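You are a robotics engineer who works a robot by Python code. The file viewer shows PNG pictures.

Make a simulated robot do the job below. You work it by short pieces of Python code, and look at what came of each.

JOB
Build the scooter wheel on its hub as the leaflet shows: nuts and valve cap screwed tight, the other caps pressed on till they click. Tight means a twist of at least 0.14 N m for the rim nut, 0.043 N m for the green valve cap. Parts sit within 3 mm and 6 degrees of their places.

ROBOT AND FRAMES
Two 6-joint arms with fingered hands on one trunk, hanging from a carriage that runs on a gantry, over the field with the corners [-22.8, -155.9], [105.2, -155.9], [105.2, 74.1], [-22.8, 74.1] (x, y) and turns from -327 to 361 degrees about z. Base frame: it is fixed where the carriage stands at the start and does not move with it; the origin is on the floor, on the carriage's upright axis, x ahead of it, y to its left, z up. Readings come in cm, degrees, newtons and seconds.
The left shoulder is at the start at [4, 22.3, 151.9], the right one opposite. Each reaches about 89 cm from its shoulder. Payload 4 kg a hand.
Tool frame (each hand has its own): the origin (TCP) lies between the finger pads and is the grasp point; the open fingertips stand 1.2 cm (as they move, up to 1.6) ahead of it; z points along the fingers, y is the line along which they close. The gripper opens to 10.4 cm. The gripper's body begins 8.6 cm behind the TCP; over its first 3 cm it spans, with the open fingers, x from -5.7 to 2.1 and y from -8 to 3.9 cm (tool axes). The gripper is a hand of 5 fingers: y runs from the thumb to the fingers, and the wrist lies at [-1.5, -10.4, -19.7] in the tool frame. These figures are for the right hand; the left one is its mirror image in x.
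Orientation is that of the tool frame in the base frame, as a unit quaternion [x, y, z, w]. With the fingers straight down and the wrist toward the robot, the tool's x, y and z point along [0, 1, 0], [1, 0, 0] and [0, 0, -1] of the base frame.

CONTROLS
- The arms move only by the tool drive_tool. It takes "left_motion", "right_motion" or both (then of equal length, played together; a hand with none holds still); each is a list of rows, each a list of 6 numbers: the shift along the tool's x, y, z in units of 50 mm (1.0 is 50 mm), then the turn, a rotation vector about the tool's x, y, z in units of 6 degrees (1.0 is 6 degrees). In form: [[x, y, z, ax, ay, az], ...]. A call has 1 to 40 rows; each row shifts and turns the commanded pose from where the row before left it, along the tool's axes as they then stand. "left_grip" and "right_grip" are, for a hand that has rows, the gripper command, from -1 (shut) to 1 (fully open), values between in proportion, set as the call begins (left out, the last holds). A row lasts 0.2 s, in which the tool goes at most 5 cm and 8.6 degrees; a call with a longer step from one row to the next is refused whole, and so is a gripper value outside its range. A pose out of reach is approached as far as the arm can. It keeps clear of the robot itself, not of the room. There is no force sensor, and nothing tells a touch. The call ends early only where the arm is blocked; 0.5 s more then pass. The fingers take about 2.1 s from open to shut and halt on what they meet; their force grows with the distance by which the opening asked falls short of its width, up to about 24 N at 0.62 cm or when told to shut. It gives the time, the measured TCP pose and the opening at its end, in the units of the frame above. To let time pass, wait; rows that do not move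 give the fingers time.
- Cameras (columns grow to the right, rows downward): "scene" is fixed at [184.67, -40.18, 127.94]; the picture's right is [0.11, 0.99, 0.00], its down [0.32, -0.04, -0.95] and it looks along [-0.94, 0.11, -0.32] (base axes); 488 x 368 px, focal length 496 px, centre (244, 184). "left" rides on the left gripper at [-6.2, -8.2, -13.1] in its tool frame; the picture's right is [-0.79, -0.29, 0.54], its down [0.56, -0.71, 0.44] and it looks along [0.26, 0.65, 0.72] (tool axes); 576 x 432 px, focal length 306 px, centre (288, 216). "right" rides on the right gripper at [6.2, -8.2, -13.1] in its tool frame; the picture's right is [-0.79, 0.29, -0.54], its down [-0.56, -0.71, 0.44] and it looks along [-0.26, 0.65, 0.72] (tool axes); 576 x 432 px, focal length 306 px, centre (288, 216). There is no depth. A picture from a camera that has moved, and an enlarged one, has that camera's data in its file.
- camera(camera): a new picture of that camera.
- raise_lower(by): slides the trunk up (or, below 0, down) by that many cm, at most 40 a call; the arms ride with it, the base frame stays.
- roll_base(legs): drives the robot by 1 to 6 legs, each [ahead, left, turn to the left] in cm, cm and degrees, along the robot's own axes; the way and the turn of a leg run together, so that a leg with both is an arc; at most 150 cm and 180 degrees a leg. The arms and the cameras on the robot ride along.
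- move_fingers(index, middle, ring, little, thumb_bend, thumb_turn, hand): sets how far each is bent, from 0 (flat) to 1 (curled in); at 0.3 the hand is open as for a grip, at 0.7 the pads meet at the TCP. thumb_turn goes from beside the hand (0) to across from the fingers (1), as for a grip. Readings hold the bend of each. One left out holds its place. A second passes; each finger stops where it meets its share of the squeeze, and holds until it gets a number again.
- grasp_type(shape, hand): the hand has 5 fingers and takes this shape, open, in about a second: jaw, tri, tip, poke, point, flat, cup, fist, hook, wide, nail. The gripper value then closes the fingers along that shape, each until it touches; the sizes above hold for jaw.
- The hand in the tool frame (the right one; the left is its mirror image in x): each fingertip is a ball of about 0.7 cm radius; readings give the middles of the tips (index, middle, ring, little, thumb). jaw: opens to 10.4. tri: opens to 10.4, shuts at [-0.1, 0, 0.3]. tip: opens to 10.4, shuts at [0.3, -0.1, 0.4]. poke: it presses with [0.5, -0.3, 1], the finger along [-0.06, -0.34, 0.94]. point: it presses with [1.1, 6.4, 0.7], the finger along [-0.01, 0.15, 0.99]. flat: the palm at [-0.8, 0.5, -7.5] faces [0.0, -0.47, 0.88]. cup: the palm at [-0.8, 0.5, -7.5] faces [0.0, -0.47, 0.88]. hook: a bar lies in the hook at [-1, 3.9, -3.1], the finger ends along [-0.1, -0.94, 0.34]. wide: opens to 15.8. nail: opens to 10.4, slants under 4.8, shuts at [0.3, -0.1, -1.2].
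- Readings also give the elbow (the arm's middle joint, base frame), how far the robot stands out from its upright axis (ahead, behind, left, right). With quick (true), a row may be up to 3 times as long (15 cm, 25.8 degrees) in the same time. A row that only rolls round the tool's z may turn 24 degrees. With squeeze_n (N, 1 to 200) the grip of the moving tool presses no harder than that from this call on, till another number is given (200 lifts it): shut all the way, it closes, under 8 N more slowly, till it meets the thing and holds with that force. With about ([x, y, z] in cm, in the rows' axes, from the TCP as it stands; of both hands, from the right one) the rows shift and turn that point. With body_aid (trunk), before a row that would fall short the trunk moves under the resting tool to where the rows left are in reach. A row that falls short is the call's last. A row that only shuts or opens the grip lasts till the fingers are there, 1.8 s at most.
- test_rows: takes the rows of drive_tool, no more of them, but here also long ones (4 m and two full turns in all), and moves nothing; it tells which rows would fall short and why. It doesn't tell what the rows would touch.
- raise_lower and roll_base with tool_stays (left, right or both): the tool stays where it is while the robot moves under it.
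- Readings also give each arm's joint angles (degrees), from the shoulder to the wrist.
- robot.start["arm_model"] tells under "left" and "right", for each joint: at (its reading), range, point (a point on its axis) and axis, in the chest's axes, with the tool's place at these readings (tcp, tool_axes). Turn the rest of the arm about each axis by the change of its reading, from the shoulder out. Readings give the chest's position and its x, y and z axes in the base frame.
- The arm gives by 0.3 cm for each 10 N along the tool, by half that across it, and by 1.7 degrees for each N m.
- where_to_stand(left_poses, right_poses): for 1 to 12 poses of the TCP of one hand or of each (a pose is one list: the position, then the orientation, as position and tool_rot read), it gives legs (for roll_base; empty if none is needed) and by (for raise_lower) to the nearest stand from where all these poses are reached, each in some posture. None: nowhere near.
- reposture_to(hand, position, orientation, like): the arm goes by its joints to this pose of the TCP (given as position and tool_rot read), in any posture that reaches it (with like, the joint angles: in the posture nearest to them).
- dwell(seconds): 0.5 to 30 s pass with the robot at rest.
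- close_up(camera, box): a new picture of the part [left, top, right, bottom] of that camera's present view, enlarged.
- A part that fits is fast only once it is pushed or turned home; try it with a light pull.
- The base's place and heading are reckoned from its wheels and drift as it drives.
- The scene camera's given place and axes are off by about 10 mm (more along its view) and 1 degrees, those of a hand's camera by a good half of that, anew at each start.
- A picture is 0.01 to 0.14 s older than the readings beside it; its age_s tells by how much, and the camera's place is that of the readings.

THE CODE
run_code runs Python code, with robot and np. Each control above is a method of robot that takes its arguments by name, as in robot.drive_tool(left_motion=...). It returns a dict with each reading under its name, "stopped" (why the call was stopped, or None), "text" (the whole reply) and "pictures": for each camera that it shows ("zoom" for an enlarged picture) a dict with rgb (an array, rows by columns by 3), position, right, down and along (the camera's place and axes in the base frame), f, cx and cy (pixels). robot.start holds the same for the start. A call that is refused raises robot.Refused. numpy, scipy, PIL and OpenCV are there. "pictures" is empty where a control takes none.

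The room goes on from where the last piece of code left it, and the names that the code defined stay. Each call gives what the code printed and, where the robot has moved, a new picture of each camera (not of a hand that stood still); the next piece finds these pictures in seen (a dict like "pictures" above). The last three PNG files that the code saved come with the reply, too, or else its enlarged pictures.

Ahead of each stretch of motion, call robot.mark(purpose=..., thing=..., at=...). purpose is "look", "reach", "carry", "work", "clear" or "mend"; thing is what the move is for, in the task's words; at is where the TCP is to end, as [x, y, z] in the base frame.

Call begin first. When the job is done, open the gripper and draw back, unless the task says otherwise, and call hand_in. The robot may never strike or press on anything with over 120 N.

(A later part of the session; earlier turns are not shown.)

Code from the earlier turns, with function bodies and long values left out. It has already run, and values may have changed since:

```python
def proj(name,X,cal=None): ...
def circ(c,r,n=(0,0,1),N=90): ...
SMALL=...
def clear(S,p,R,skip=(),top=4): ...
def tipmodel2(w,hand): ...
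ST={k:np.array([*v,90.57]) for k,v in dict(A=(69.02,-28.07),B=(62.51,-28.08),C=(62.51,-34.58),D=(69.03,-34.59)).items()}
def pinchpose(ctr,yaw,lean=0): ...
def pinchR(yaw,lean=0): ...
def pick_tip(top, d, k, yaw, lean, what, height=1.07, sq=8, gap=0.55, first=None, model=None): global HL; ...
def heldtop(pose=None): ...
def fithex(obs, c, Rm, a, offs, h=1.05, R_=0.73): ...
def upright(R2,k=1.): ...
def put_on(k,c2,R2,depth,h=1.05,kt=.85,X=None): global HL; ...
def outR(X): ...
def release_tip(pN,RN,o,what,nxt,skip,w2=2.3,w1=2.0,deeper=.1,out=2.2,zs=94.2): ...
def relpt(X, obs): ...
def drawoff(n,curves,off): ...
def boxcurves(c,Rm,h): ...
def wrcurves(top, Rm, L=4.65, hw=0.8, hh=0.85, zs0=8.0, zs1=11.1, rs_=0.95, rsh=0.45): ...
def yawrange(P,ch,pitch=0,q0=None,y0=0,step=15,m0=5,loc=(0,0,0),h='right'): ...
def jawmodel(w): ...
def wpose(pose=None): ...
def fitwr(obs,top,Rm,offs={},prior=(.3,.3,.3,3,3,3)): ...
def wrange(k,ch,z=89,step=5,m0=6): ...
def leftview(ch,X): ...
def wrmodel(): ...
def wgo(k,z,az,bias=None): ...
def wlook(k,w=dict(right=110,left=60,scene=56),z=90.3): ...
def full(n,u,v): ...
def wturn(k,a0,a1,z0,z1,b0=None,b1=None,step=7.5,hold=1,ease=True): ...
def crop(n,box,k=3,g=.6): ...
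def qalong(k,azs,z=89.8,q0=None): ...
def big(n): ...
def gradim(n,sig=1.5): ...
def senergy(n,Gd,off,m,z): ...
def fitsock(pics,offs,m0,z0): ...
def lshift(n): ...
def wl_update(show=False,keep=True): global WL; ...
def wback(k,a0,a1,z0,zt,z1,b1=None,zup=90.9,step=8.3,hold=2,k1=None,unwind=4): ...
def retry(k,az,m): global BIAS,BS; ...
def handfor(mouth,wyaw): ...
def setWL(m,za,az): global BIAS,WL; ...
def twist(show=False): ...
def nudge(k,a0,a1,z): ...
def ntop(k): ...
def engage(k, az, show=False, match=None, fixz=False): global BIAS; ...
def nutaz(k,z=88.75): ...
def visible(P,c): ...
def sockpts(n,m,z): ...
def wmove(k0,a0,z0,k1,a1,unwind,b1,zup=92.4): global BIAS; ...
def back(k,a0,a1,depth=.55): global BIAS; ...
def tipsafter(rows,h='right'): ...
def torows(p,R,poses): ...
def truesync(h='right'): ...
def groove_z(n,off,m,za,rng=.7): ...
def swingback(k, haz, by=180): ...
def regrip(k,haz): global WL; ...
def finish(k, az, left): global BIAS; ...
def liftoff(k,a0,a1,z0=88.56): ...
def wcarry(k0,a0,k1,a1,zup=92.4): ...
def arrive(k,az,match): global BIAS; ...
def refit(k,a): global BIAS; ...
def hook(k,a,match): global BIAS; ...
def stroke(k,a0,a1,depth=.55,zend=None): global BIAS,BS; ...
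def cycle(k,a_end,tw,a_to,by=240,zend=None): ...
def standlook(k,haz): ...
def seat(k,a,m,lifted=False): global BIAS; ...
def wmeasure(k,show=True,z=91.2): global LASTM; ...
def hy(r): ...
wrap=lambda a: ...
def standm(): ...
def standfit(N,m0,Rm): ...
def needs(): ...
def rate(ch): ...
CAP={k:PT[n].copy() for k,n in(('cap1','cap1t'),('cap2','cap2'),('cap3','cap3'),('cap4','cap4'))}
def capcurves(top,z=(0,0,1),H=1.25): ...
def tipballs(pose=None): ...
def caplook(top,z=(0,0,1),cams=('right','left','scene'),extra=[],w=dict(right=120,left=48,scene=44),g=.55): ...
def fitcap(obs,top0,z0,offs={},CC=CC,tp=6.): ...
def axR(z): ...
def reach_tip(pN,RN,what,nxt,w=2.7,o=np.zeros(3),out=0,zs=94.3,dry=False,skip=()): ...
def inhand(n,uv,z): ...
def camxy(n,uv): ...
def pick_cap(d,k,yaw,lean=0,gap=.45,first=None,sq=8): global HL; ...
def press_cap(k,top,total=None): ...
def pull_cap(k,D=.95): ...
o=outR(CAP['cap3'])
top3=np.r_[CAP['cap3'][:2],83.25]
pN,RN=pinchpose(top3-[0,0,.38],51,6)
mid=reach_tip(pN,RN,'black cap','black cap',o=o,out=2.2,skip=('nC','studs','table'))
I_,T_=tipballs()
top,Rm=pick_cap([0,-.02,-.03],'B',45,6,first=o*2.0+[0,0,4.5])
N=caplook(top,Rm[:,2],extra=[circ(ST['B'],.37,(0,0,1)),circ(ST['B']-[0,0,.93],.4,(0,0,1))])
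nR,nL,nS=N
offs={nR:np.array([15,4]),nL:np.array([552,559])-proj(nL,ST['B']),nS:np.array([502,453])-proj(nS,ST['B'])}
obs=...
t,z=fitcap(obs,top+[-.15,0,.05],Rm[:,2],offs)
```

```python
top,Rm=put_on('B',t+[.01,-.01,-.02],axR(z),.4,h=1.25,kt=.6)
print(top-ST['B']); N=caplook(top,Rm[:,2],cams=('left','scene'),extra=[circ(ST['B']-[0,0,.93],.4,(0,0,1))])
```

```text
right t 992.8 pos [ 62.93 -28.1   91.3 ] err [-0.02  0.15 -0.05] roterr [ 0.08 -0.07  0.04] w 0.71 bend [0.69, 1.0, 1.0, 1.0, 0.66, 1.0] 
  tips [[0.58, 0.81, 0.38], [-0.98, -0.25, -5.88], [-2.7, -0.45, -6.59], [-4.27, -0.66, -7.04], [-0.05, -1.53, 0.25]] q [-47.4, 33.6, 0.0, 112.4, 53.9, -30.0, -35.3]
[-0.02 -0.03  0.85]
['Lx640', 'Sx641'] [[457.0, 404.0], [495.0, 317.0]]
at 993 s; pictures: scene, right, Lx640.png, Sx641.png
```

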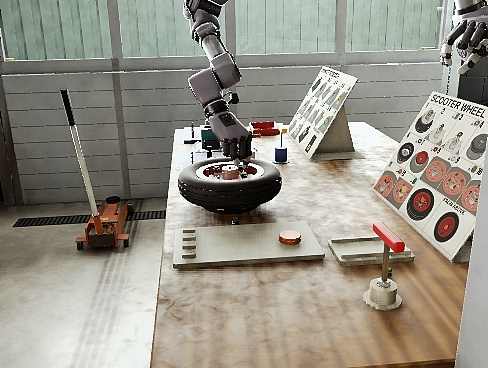

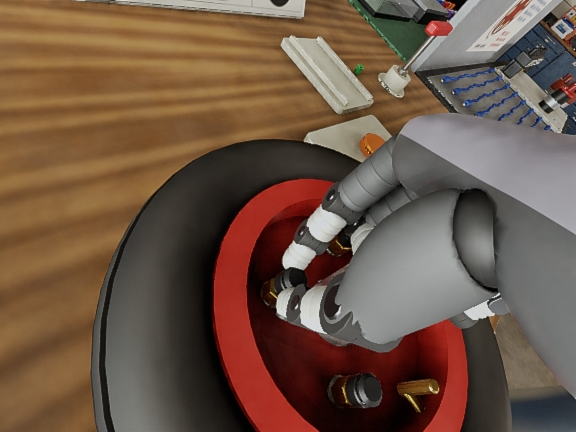

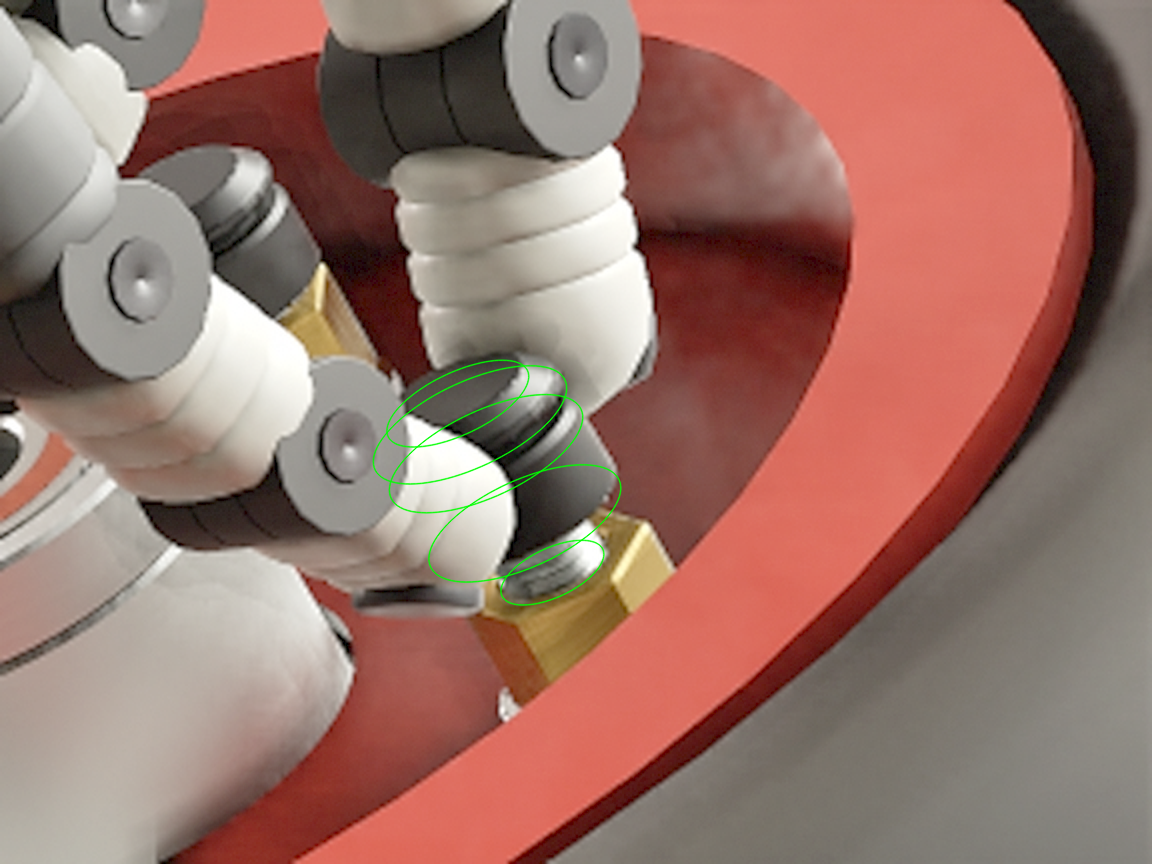

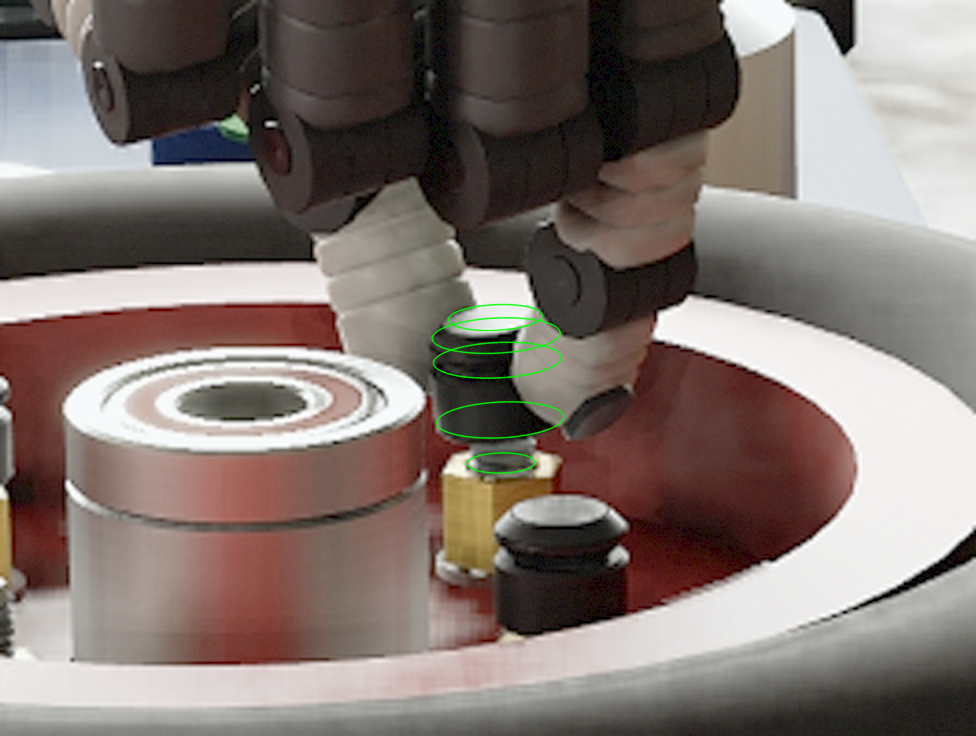

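```python
N=press_cap('B',top)
```

```text
right t 994.7 pos [ 62.93 -28.3   90.85] err [-0.02 -0.05  0.38] roterr [ 0.24 -0.03  0.04] w 0.55 bend [0.7, 1.0, 1.0, 1.0, 0.65, 1.0] 
  tips [[0.57, 0.64, 0.4], [-0.98, -0.25, -5.88], [-2.74, -0.45, -6.62], [-4.27, -0.66, -7.04], [-0.05, -1.39, 0.27]] q [-46.4, 32.5, 0.0, 111.2, 54.6, -30.6, -37.0]
['Lx642', 'Sx643'] [[478.0, 411.0], [499.0, 324.0]]
at 995 s; pictures: scene, right, Lx642.png, Sx643.png
```

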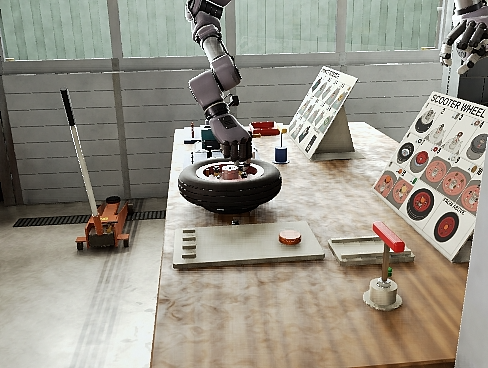

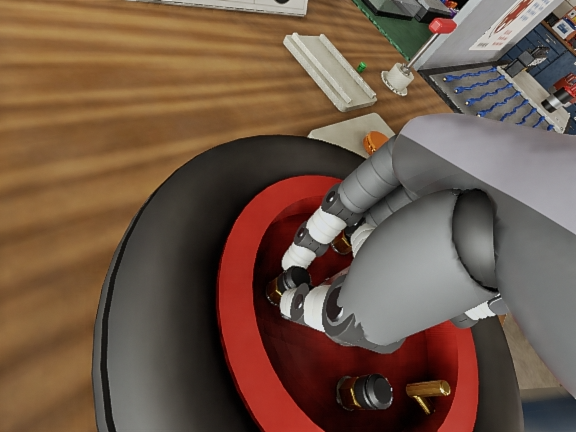

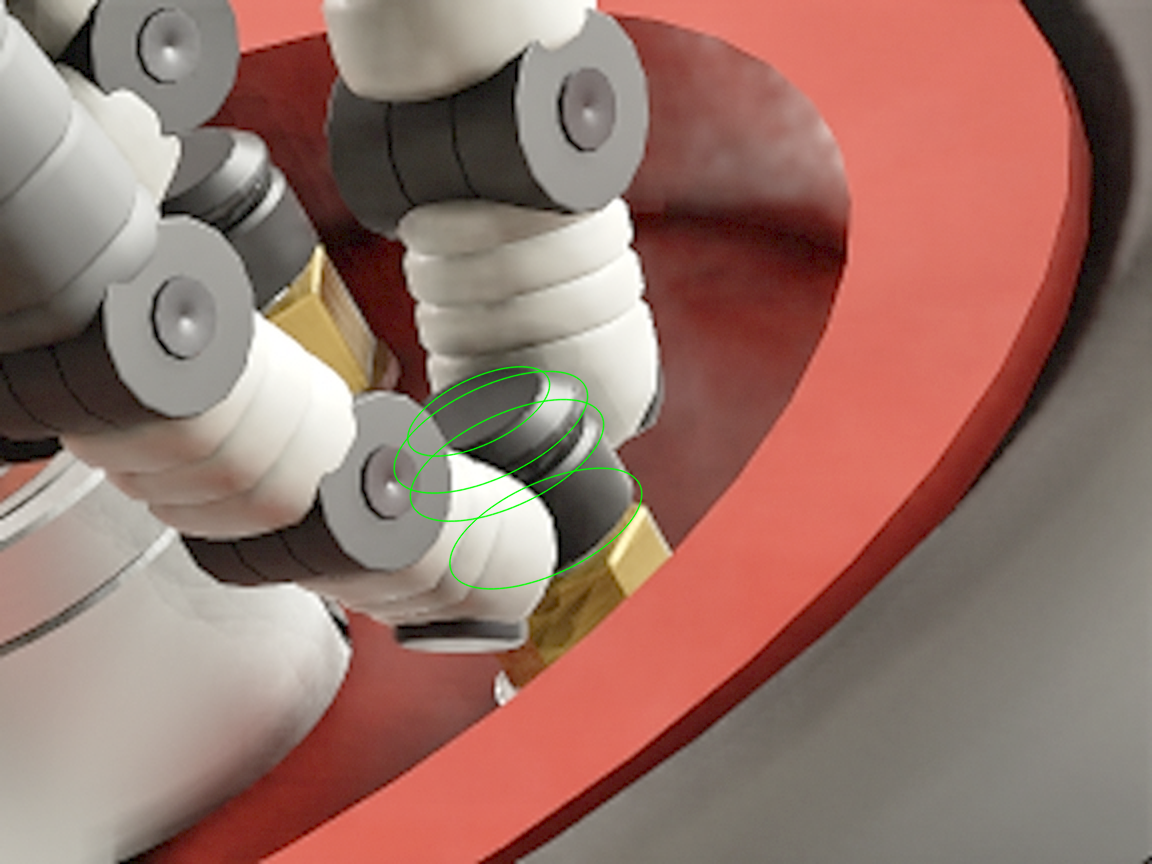

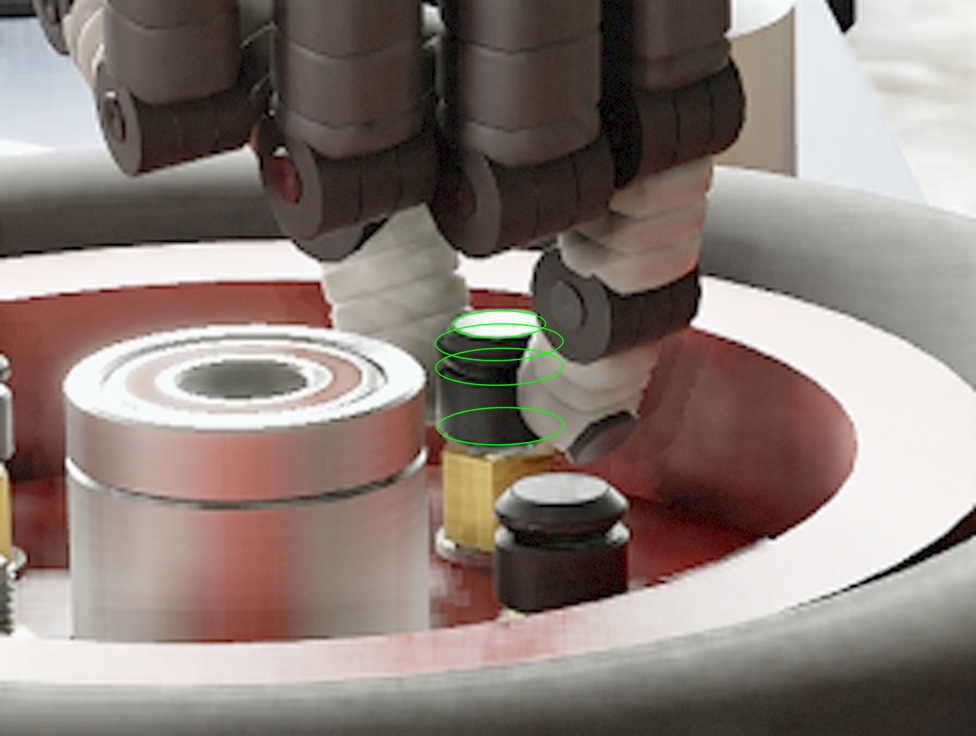

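```python
N=pull_cap('B',1.0)
SMALL['nB']=(ST['B'][:2],.75,91.08)
o=outR(CAP['cap2']); top2=np.r_[CAP['cap2'][:2],83.25]
for y,l in ((90,7),(90,10),(80,10),(100,8)):
    pN,RN=pinchpose(top2-[0,0,.38],y,l); print(y,l); reach_tip(pN,RN,'','',o=o,out=2.4,dry=True,skip=('nB','studs','table'))
```

```text
right t 996.7 pos [ 63.03 -28.23  91.33] err [ 0.08  0.02 -0.14] roterr [-0.02 -0.   -0.21] w 0.65 bend [0.67, 0.97, 0.98, 0.99, 0.67, 1.0] 
  tips [[0.6, 0.92, 0.47], [-1.01, -0.37, -5.27], [-2.76, -0.63, -5.97], [-4.19, -0.96, -6.61], [0.03, -1.61, 0.42]] q [-47.3, 33.3, 0.0, 112.3, 53.7, -30.1, -35.3]
['Lx644', 'Sx645'] [[457.0, 410.0], [499.0, 324.0]]
90 7
right rows 14 ikerr 0 qmin [ -50.   22.   43.   51.  -85. -105.] qmax [ 16.  41. 117.  74. -29. -29.] [(0.58, 'thumb', 'cap2'), (0.63, 'thumb', 'tyre'), (0.66, 'index', 'cap2'), (0.8, 'index', 'tray'), (0.9, 'thumb', 'tray'), (1.26, 'thumb', 'red'), (1.44, 'index', 'red')]
90 10
right rows 14 ikerr 0 qmin [ -50.   22.   36.   51.  -88. -106.] qmax [ 20.  41. 117.  73. -29. -29.] [(0.58, 'thumb', 'cap2'), (0.66, 'index', 'cap2'), (0.79, 'index', 'tray'), (0.91, 'thumb', 'tray'), (1.26, 'thumb', 'red'), (1.44, 'index', 'red'), (1.48, 'thumb', 'post')]
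80 10
right rows 13 ikerr 0 qmin [-50.  23.  46.  51. -81. -95.] qmax [ 14.  41. 117.  73. -29. -29.] [(0.35, 'thumb', 'tyre'), (0.46, 'index', 'tray'), (0.55, 'thumb', 'cap2'), (1.25, 'thumb', 'red'), (1.43, 'index', 'red'), (1.48, 'thumb', 'post'), (1.83, 'thumb', 'tray')]
100 8
right rows 15 ikerr 0 qmin [ -50.   20.   26.   51.  -93. -118.] qmax [ 26.  42. 117.  74. -29. -29.] [(0.57, 'thumb', 'tray'), (0.59, 'thumb', 'cap2'), (0.65, 'index', 'cap2'), (1.28, 'thumb', 'red'), (1.4, 'index', 'tray'), (1.45, 'index', 'red'), (1.47, 'thumb', 'post')]
at 997 s; pictures: scene, right, Lx644.png, Sx645.png
```

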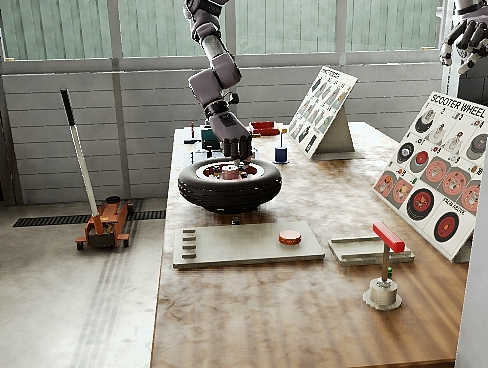

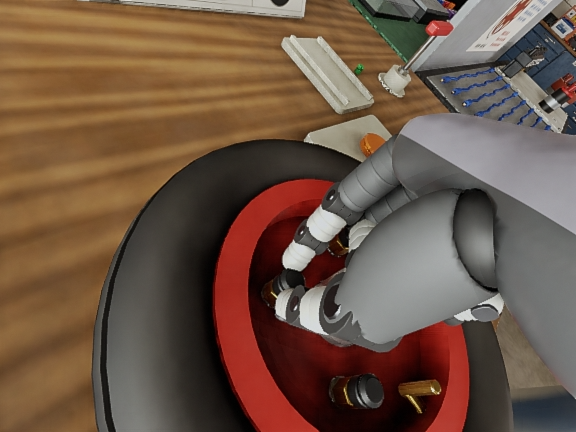

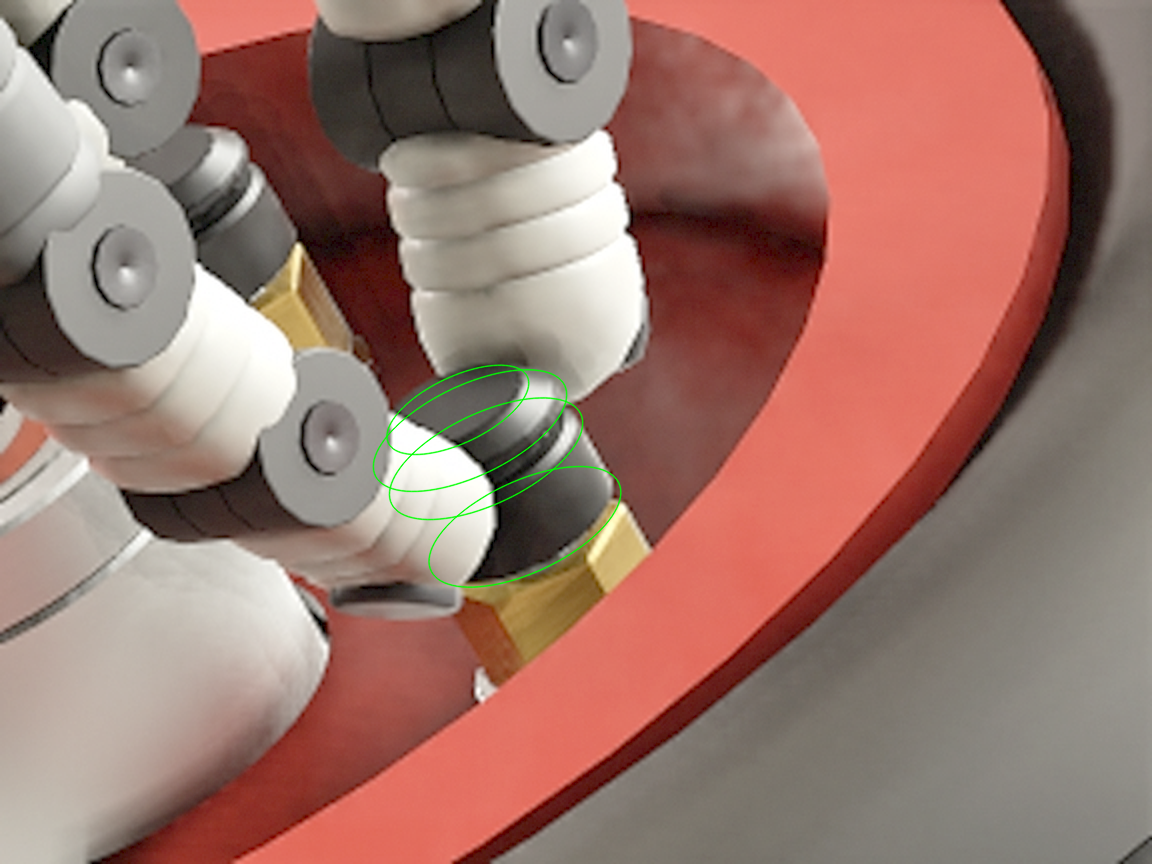

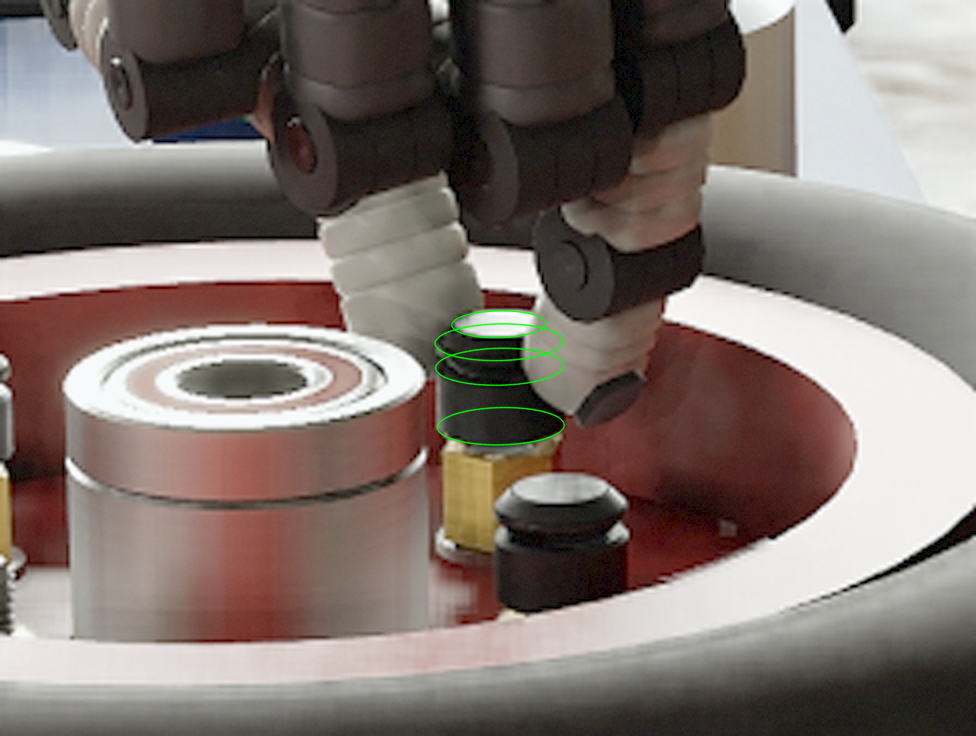

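```python
for y in (60,64,68,72):
    p_,R_=pinchpose(np.r_[ST['D'][:2],91.07-.6],y,9); print(y,clear(tipmodel2(1.0,'right'),p_,R_,skip=('studs','nD'),top=3),clear(tipmodel2(2.3,'right'),p_+[0,0,.6],R_,skip=('studs','nD'),top=3))
pN,RN=pinchpose(top2-[0,0,.38],91,9); mid=reach_tip(pN,RN,'black cap','black cap',o=o,out=2.4,skip=('nB','studs','table')); print(mid-top2)
N=caplook(top2); I_,T_=tipballs(); print([(proj(n,I_).round(),proj(n,T_).round()) for n in N])
```

```text
60 [(0.83, 'thumb', 'red'), (0.83, 'thumb', 'valve'), (1.32, 'index', 'red')] [(0.79, 'thumb', 'valve'), (0.89, 'thumb', 'red'), (1.68, 'index', 'red')]
64 [(0.73, 'thumb', 'red'), (0.96, 'thumb', 'valve'), (1.35, 'index', 'red')] [(0.77, 'thumb', 'red'), (0.91, 'thumb', 'valve'), (1.64, 'index', 'post')]
68 [(0.63, 'thumb', 'red'), (1.1, 'thumb', 'valve'), (1.35, 'index', 'red')] [(0.67, 'thumb', 'red'), (1.05, 'thumb', 'valve'), (1.51, 'index', 'post')]
72 [(0.55, 'thumb', 'red'), (1.26, 'thumb', 'valve'), (1.35, 'index', 'red')] [(0.57, 'thumb', 'red'), (1.2, 'thumb', 'valve'), (1.37, 'index', 'post')]
right rows 14 ikerr 0 qmin [ -50.   22.   37.   51.  -88. -106.] qmax [ 20.  41. 117.  73. -29. -29.] [(0.58, 'thumb', 'cap2'), (0.66, 'index', 'cap2'), (0.83, 'index', 'tray'), (0.88, 'thumb', 'tray'), (0.93, 'thumb', 'tyre'), (1.26, 'thumb', 'red'), (1.44, 'index', 'red')]
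right t 1000.1 pos [ 80.88 -31.52  83.32] err [-0.   -0.04  0.15] roterr [-0.08 -0.17  0.14] w 2.63 bend [0.6, 0.93, 0.95, 0.96, 0.6, 1.0] 
  tips [[0.7, 1.91, 0.41], [-1.02, -0.37, -4.7], [-2.61, -0.69, -5.68], [-4.14, -0.99, -6.14], [0.04, -2.06, 0.27]] q [18.6, 21.8, 0.0, 39.7, 62.0, -78.2, -105.4]
balls [ 80.62 -29.47  83.08] [ 80.29 -33.48  83.01]
[-0.11  0.01 -0.21]
['Rx646', 'Lx647', 'Sx648'] [[629.0, 367.0], [478.0, 408.0], [500.0, 313.0]]
[(array([637.,  72.]), array([545., 731.])), (array([529., 535.]), array([471., 307.])), (array([694., 319.]), array([306., 336.]))]
at 1000 s; pictures: scene, right, Rx646.png, Lx647.png, Sx648.png
```

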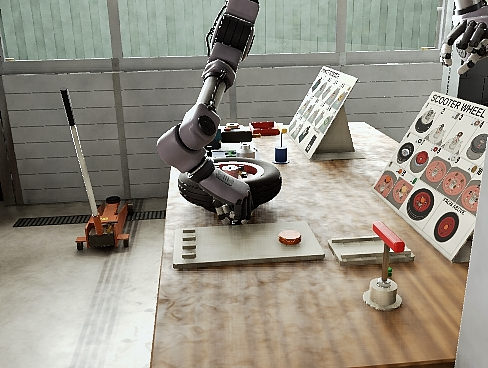

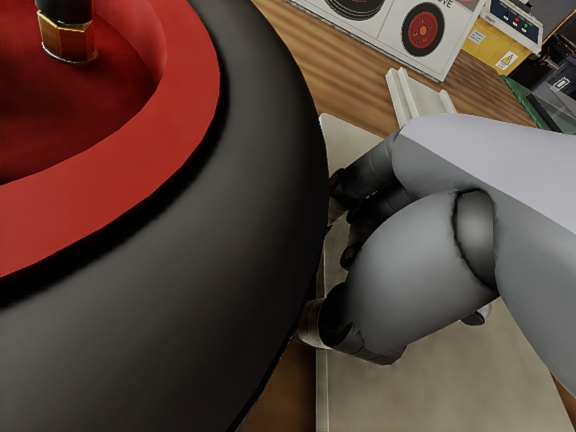

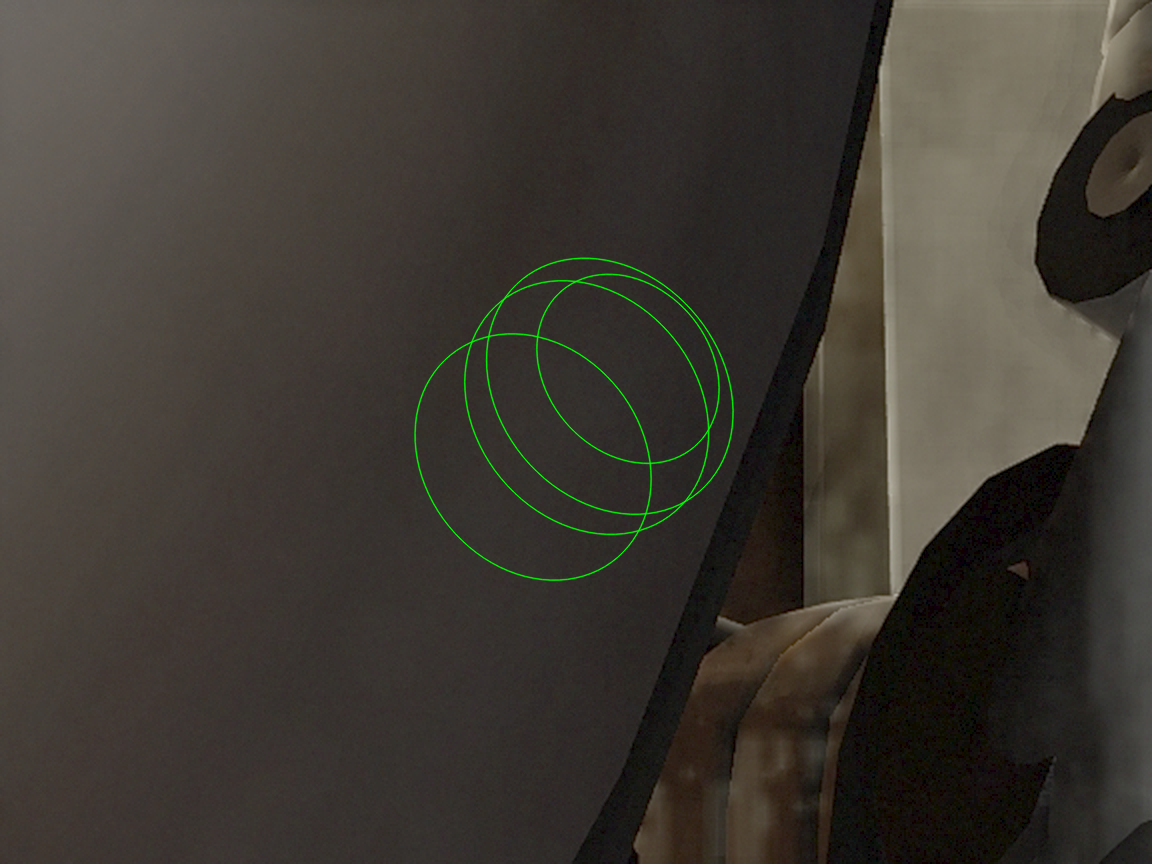

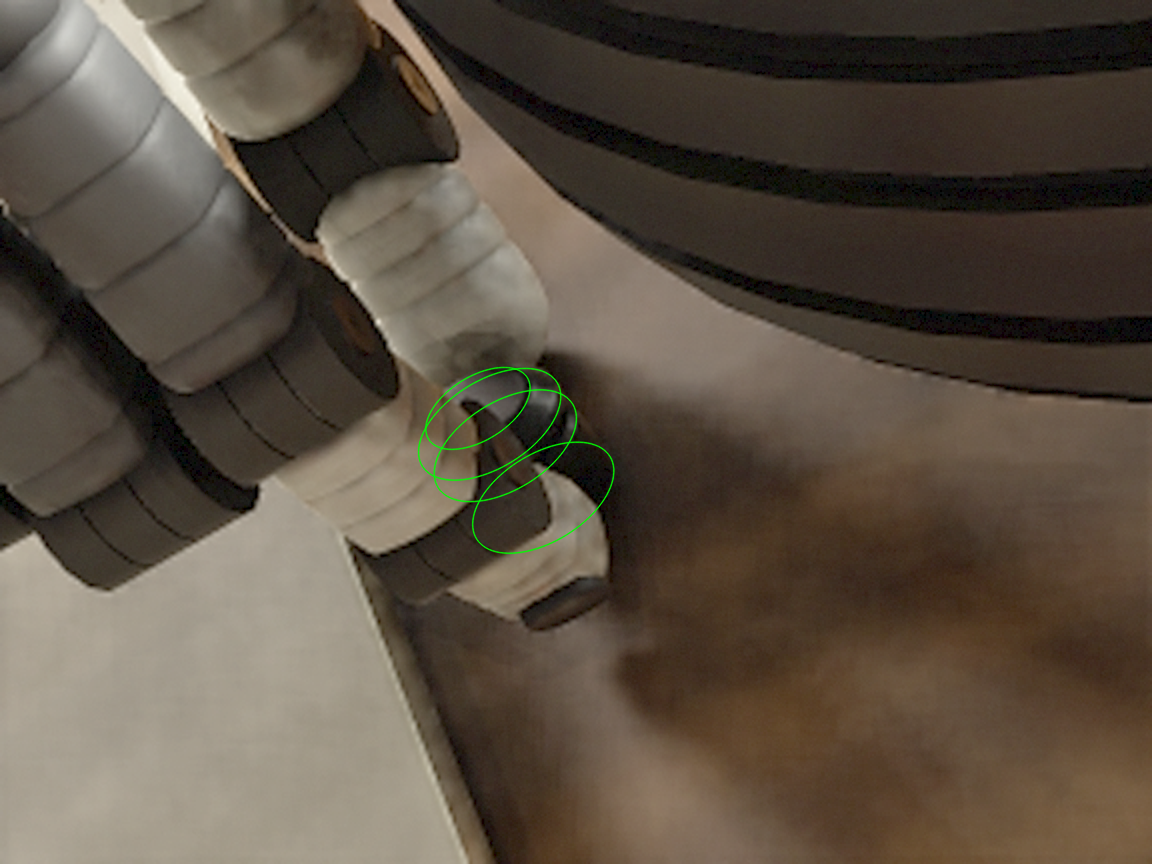

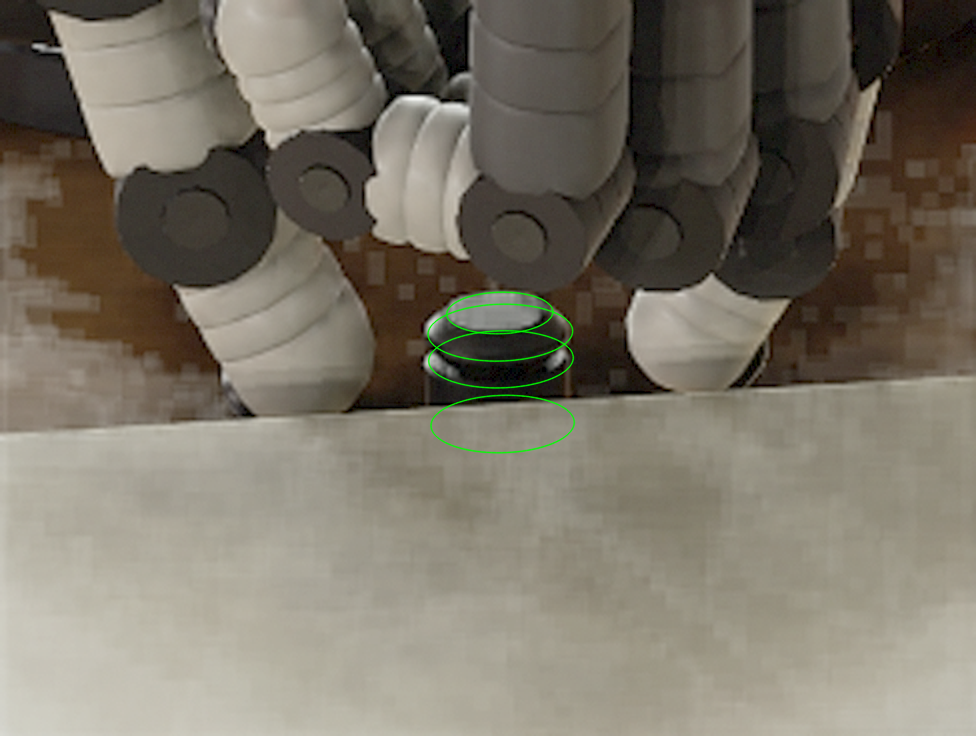

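```python
SMALL.pop('cap2'); PCH=np.array([.33,-.28,.42])
top,Rm=pick_cap([.06,-.02,-.12],'D',64,9,first=o*2.2+[0,0,4.5])
N=caplook(top,Rm[:,2],extra=[circ(ST['D'],.37,(0,0,1)),circ(ST['D']-[0,0,.93],.4,(0,0,1))])
```

```text
right t 1003.0 pos [ 80.93 -31.8   83.27] err [-0.01 -0.3   0.22] roterr [-0.54 -0.11  0.06] w 1.07 bend [0.69, 1.0, 1.0, 1.0, 0.64, 1.0] 
  tips [[0.67, 0.91, 0.4], [-0.96, -0.4, -5.73], [-2.72, -0.66, -6.42], [-4.17, -0.95, -6.89], [0.04, -1.49, 0.26]] q [19.3, 21.9, 0.0, 38.5, 61.6, -78.0, -105.9]
right rows 10 ikerr 0 qmin [ -31.   22.   38.   62.  -86. -106.] qmax [ 19.  50. 100.  89. -48. -62.] [(1.01, 'thumb', 'tyre'), (1.2, 'part', 'nD'), (1.26, 'thumb', 'red'), (1.53, 'thumb', 'nD')]
right t 1005.6 pos [ 69.51 -34.61  92.37] err [0.04 0.02 0.15] roterr [ 0.02  0.17 -0.2 ] w 1.15 bend [0.68, 0.98, 1.0, 1.0, 0.64, 1.0] 
  tips [[0.61, 0.95, 0.39], [-0.93, -0.35, -5.39], [-2.71, -0.6, -6.33], [-4.23, -0.76, -6.88], [0.2, -1.5, 0.3]] q [-29.5, 46.8, 0.0, 97.1, 87.6, -49.4, -64.1]
['Rx649', 'Lx650', 'Sx651'] [[644.0, 374.0], [480.0, 404.0], [506.0, 325.0]]
at 1006 s; pictures: scene, right, Rx649.png, Lx650.png, Sx651.png
```

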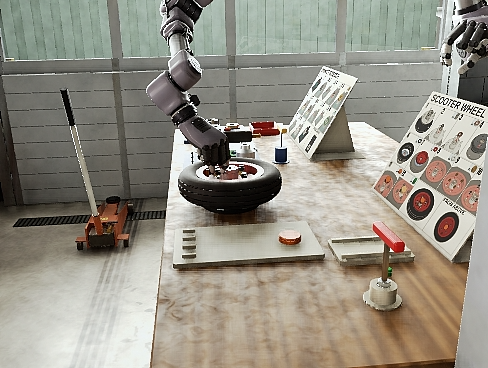

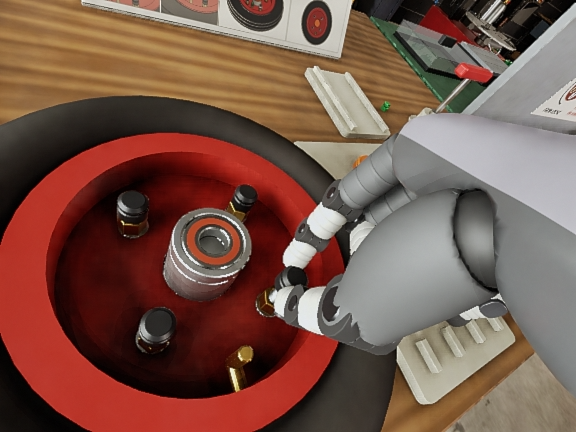

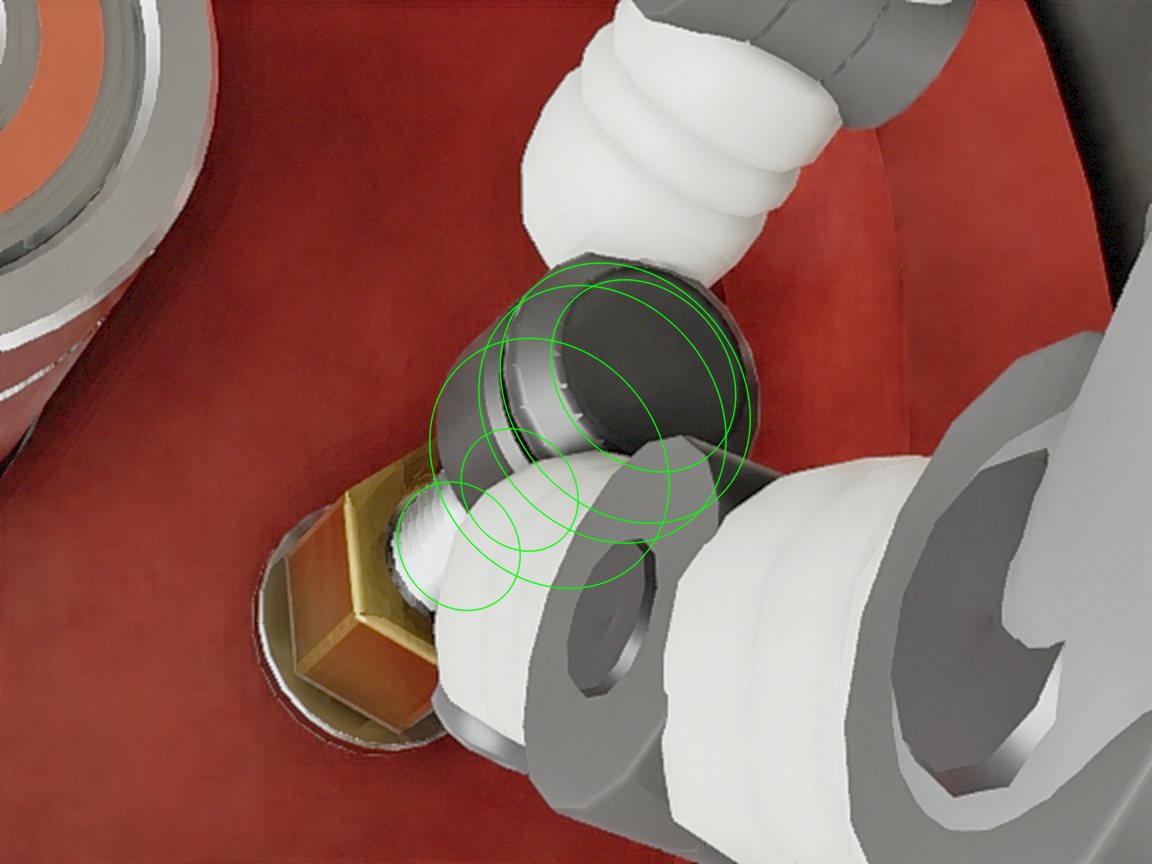

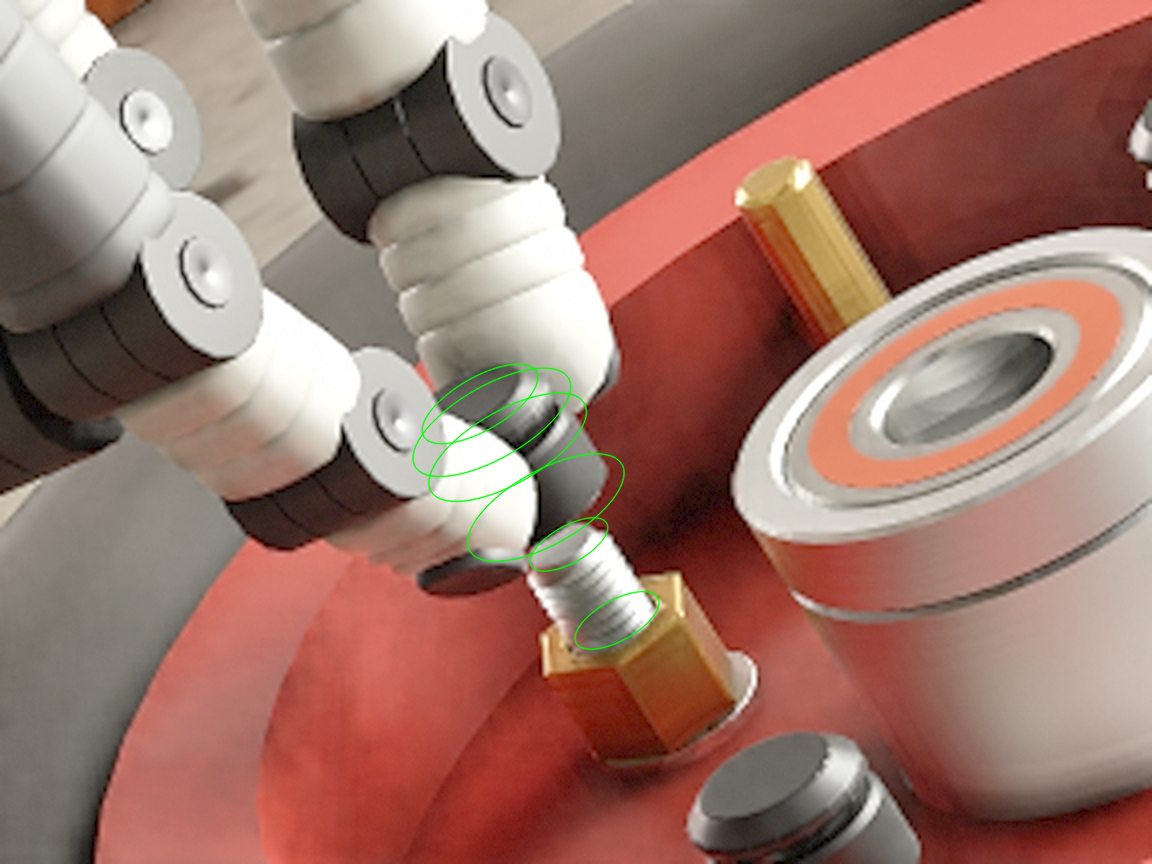

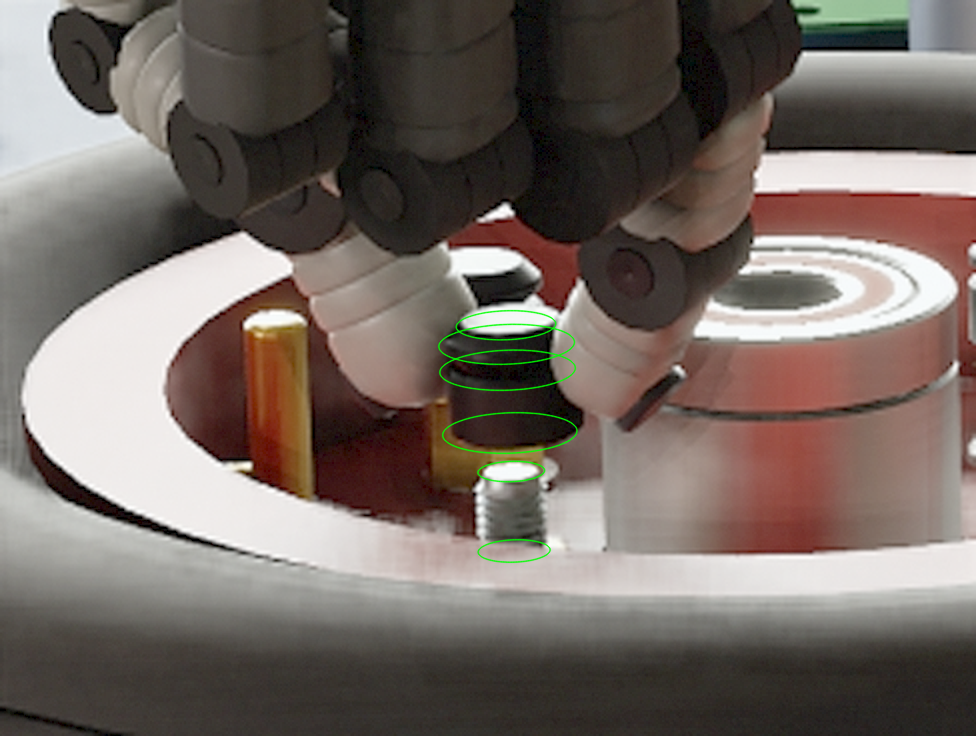

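```python
nR,nL,nS=N
offs={nR:np.array([-6,6]),nL:np.array([562,546])-proj(nL,ST['D']),nS:np.array([510,472])-proj(nS,ST['D'])}; print(offs)
obs=[(nR,'t',[(561,345),(572,398),(600,438),(580,288),(630,266),(705,296),(745,370)]),(nR,'b',[(436,420),(441,460),(455,492),(468,512),(450,368)]),(nR,'s',[(482,380),(490,430),(510,470)]),(nR,'side',[(490,325)]),
(nL,'t',[(470,380),(505,366),(522,378),(500,412),(440,402)]),(nL,'b',[(607,478),(595,503),(570,525),(540,542)]),(nL,'side',[(590,440)]),
(nS,'t',[(510,306),(463,322),(510,335),(556,320)]),(nS,'b',[(515,447),(470,443),(560,440)]),(nS,'side',[(448,410),(582,420)])]
t,z=fitcap(obs,top+[.05,.03,.05],Rm[:,2],offs); print(t-z*1.25-ST['D'])
```

```text
{'Rx649': array([-6,  6]), 'Lx650': array([-6.81,  1.52]), 'Sx651': array([-1.3 ,  0.48])}
top [ 69.05 -34.52  92.35] tilt [-1.3 -2.3] sd [0.01 0.01 0.01 0.65 0.85] rms 1.1
[0.09 0.1  0.53]
at 1006 s; pictures: Rx649.png, Lx650.png, Sx651.png
```

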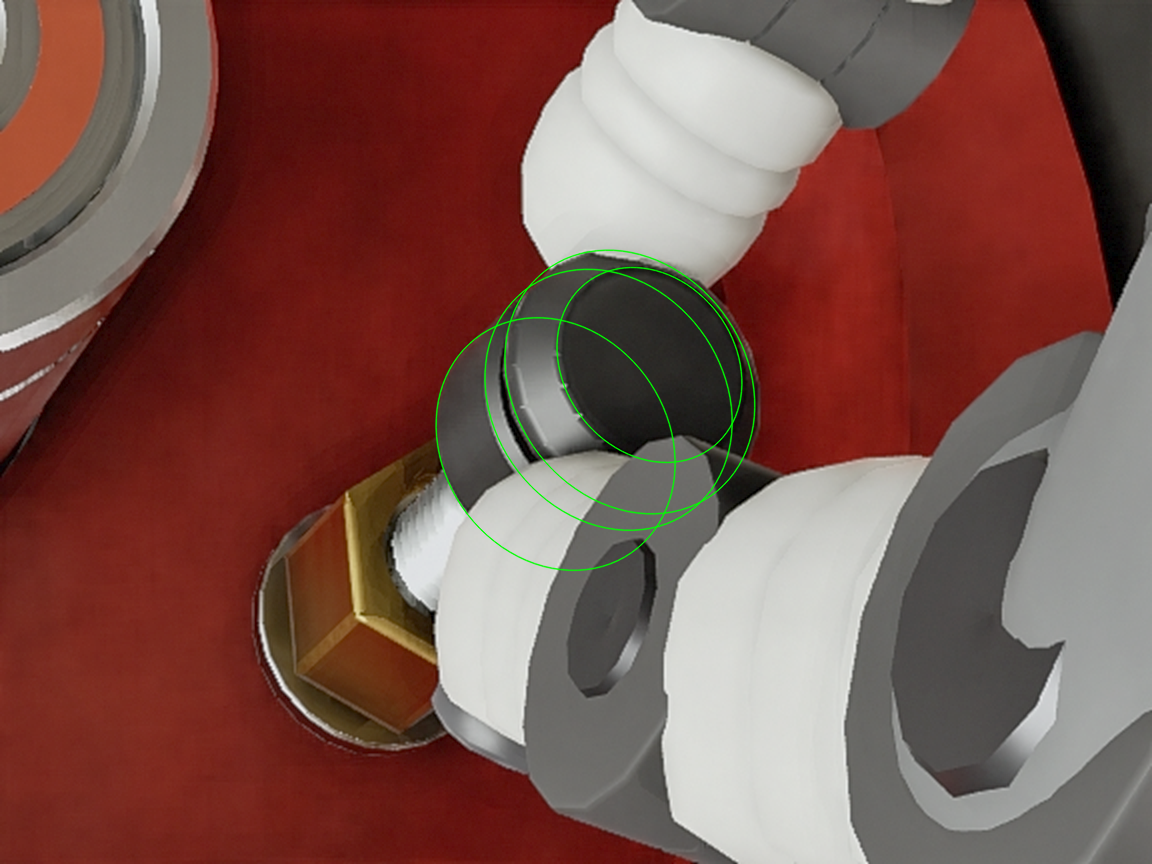

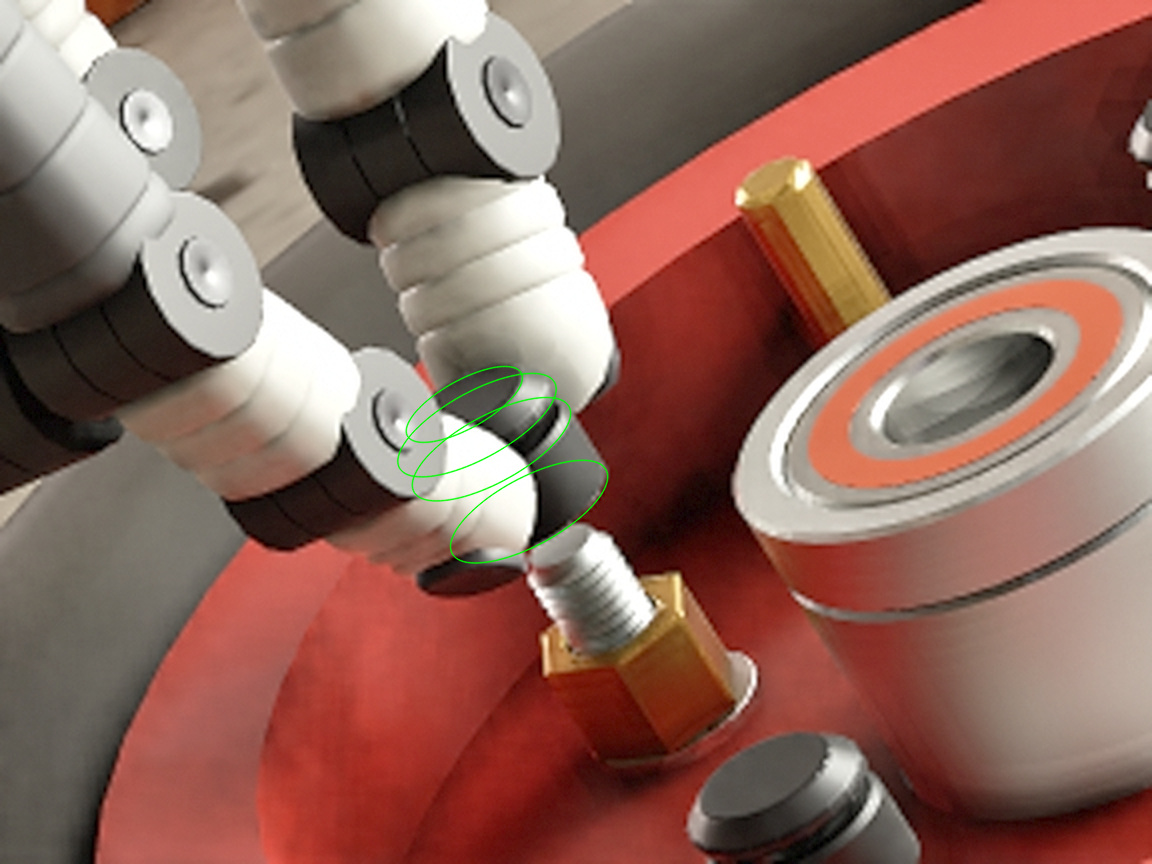

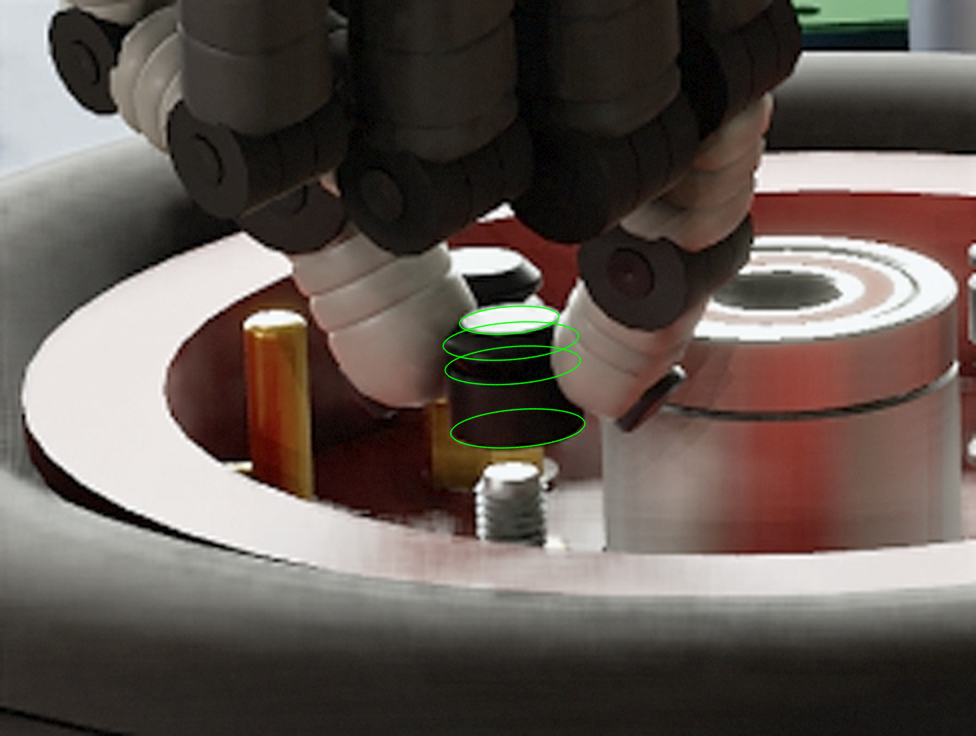

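```python
top,Rm=put_on('D',t+[-.01,-.03,0],axR(z),.4,h=1.25,kt=.5)
print(top-ST['D']); N=caplook(top,Rm[:,2],cams=('left','scene'),extra=[circ(ST['D']-[0,0,.93],.4,(0,0,1))])
```

```text
right t 1006.8 pos [ 69.45 -34.63  91.14] err [ 0.04  0.05 -0.14] roterr [ 0.19  0.15 -0.1 ] w 1.16 bend [0.68, 0.98, 1.0, 1.0, 0.64, 1.0] 
  tips [[0.61, 0.95, 0.39], [-0.93, -0.35, -5.39], [-2.66, -0.56, -6.17], [-4.23, -0.76, -6.88], [0.2, -1.5, 0.3]] q [-28.0, 44.4, 0.0, 95.3, 84.7, -51.0, -64.2]
[-0.01 -0.03  0.85]
['Lx652', 'Sx653'] [[476.0, 402.0], [506.0, 332.0]]
at 1007 s; pictures: scene, right, Lx652.png, Sx653.png
```

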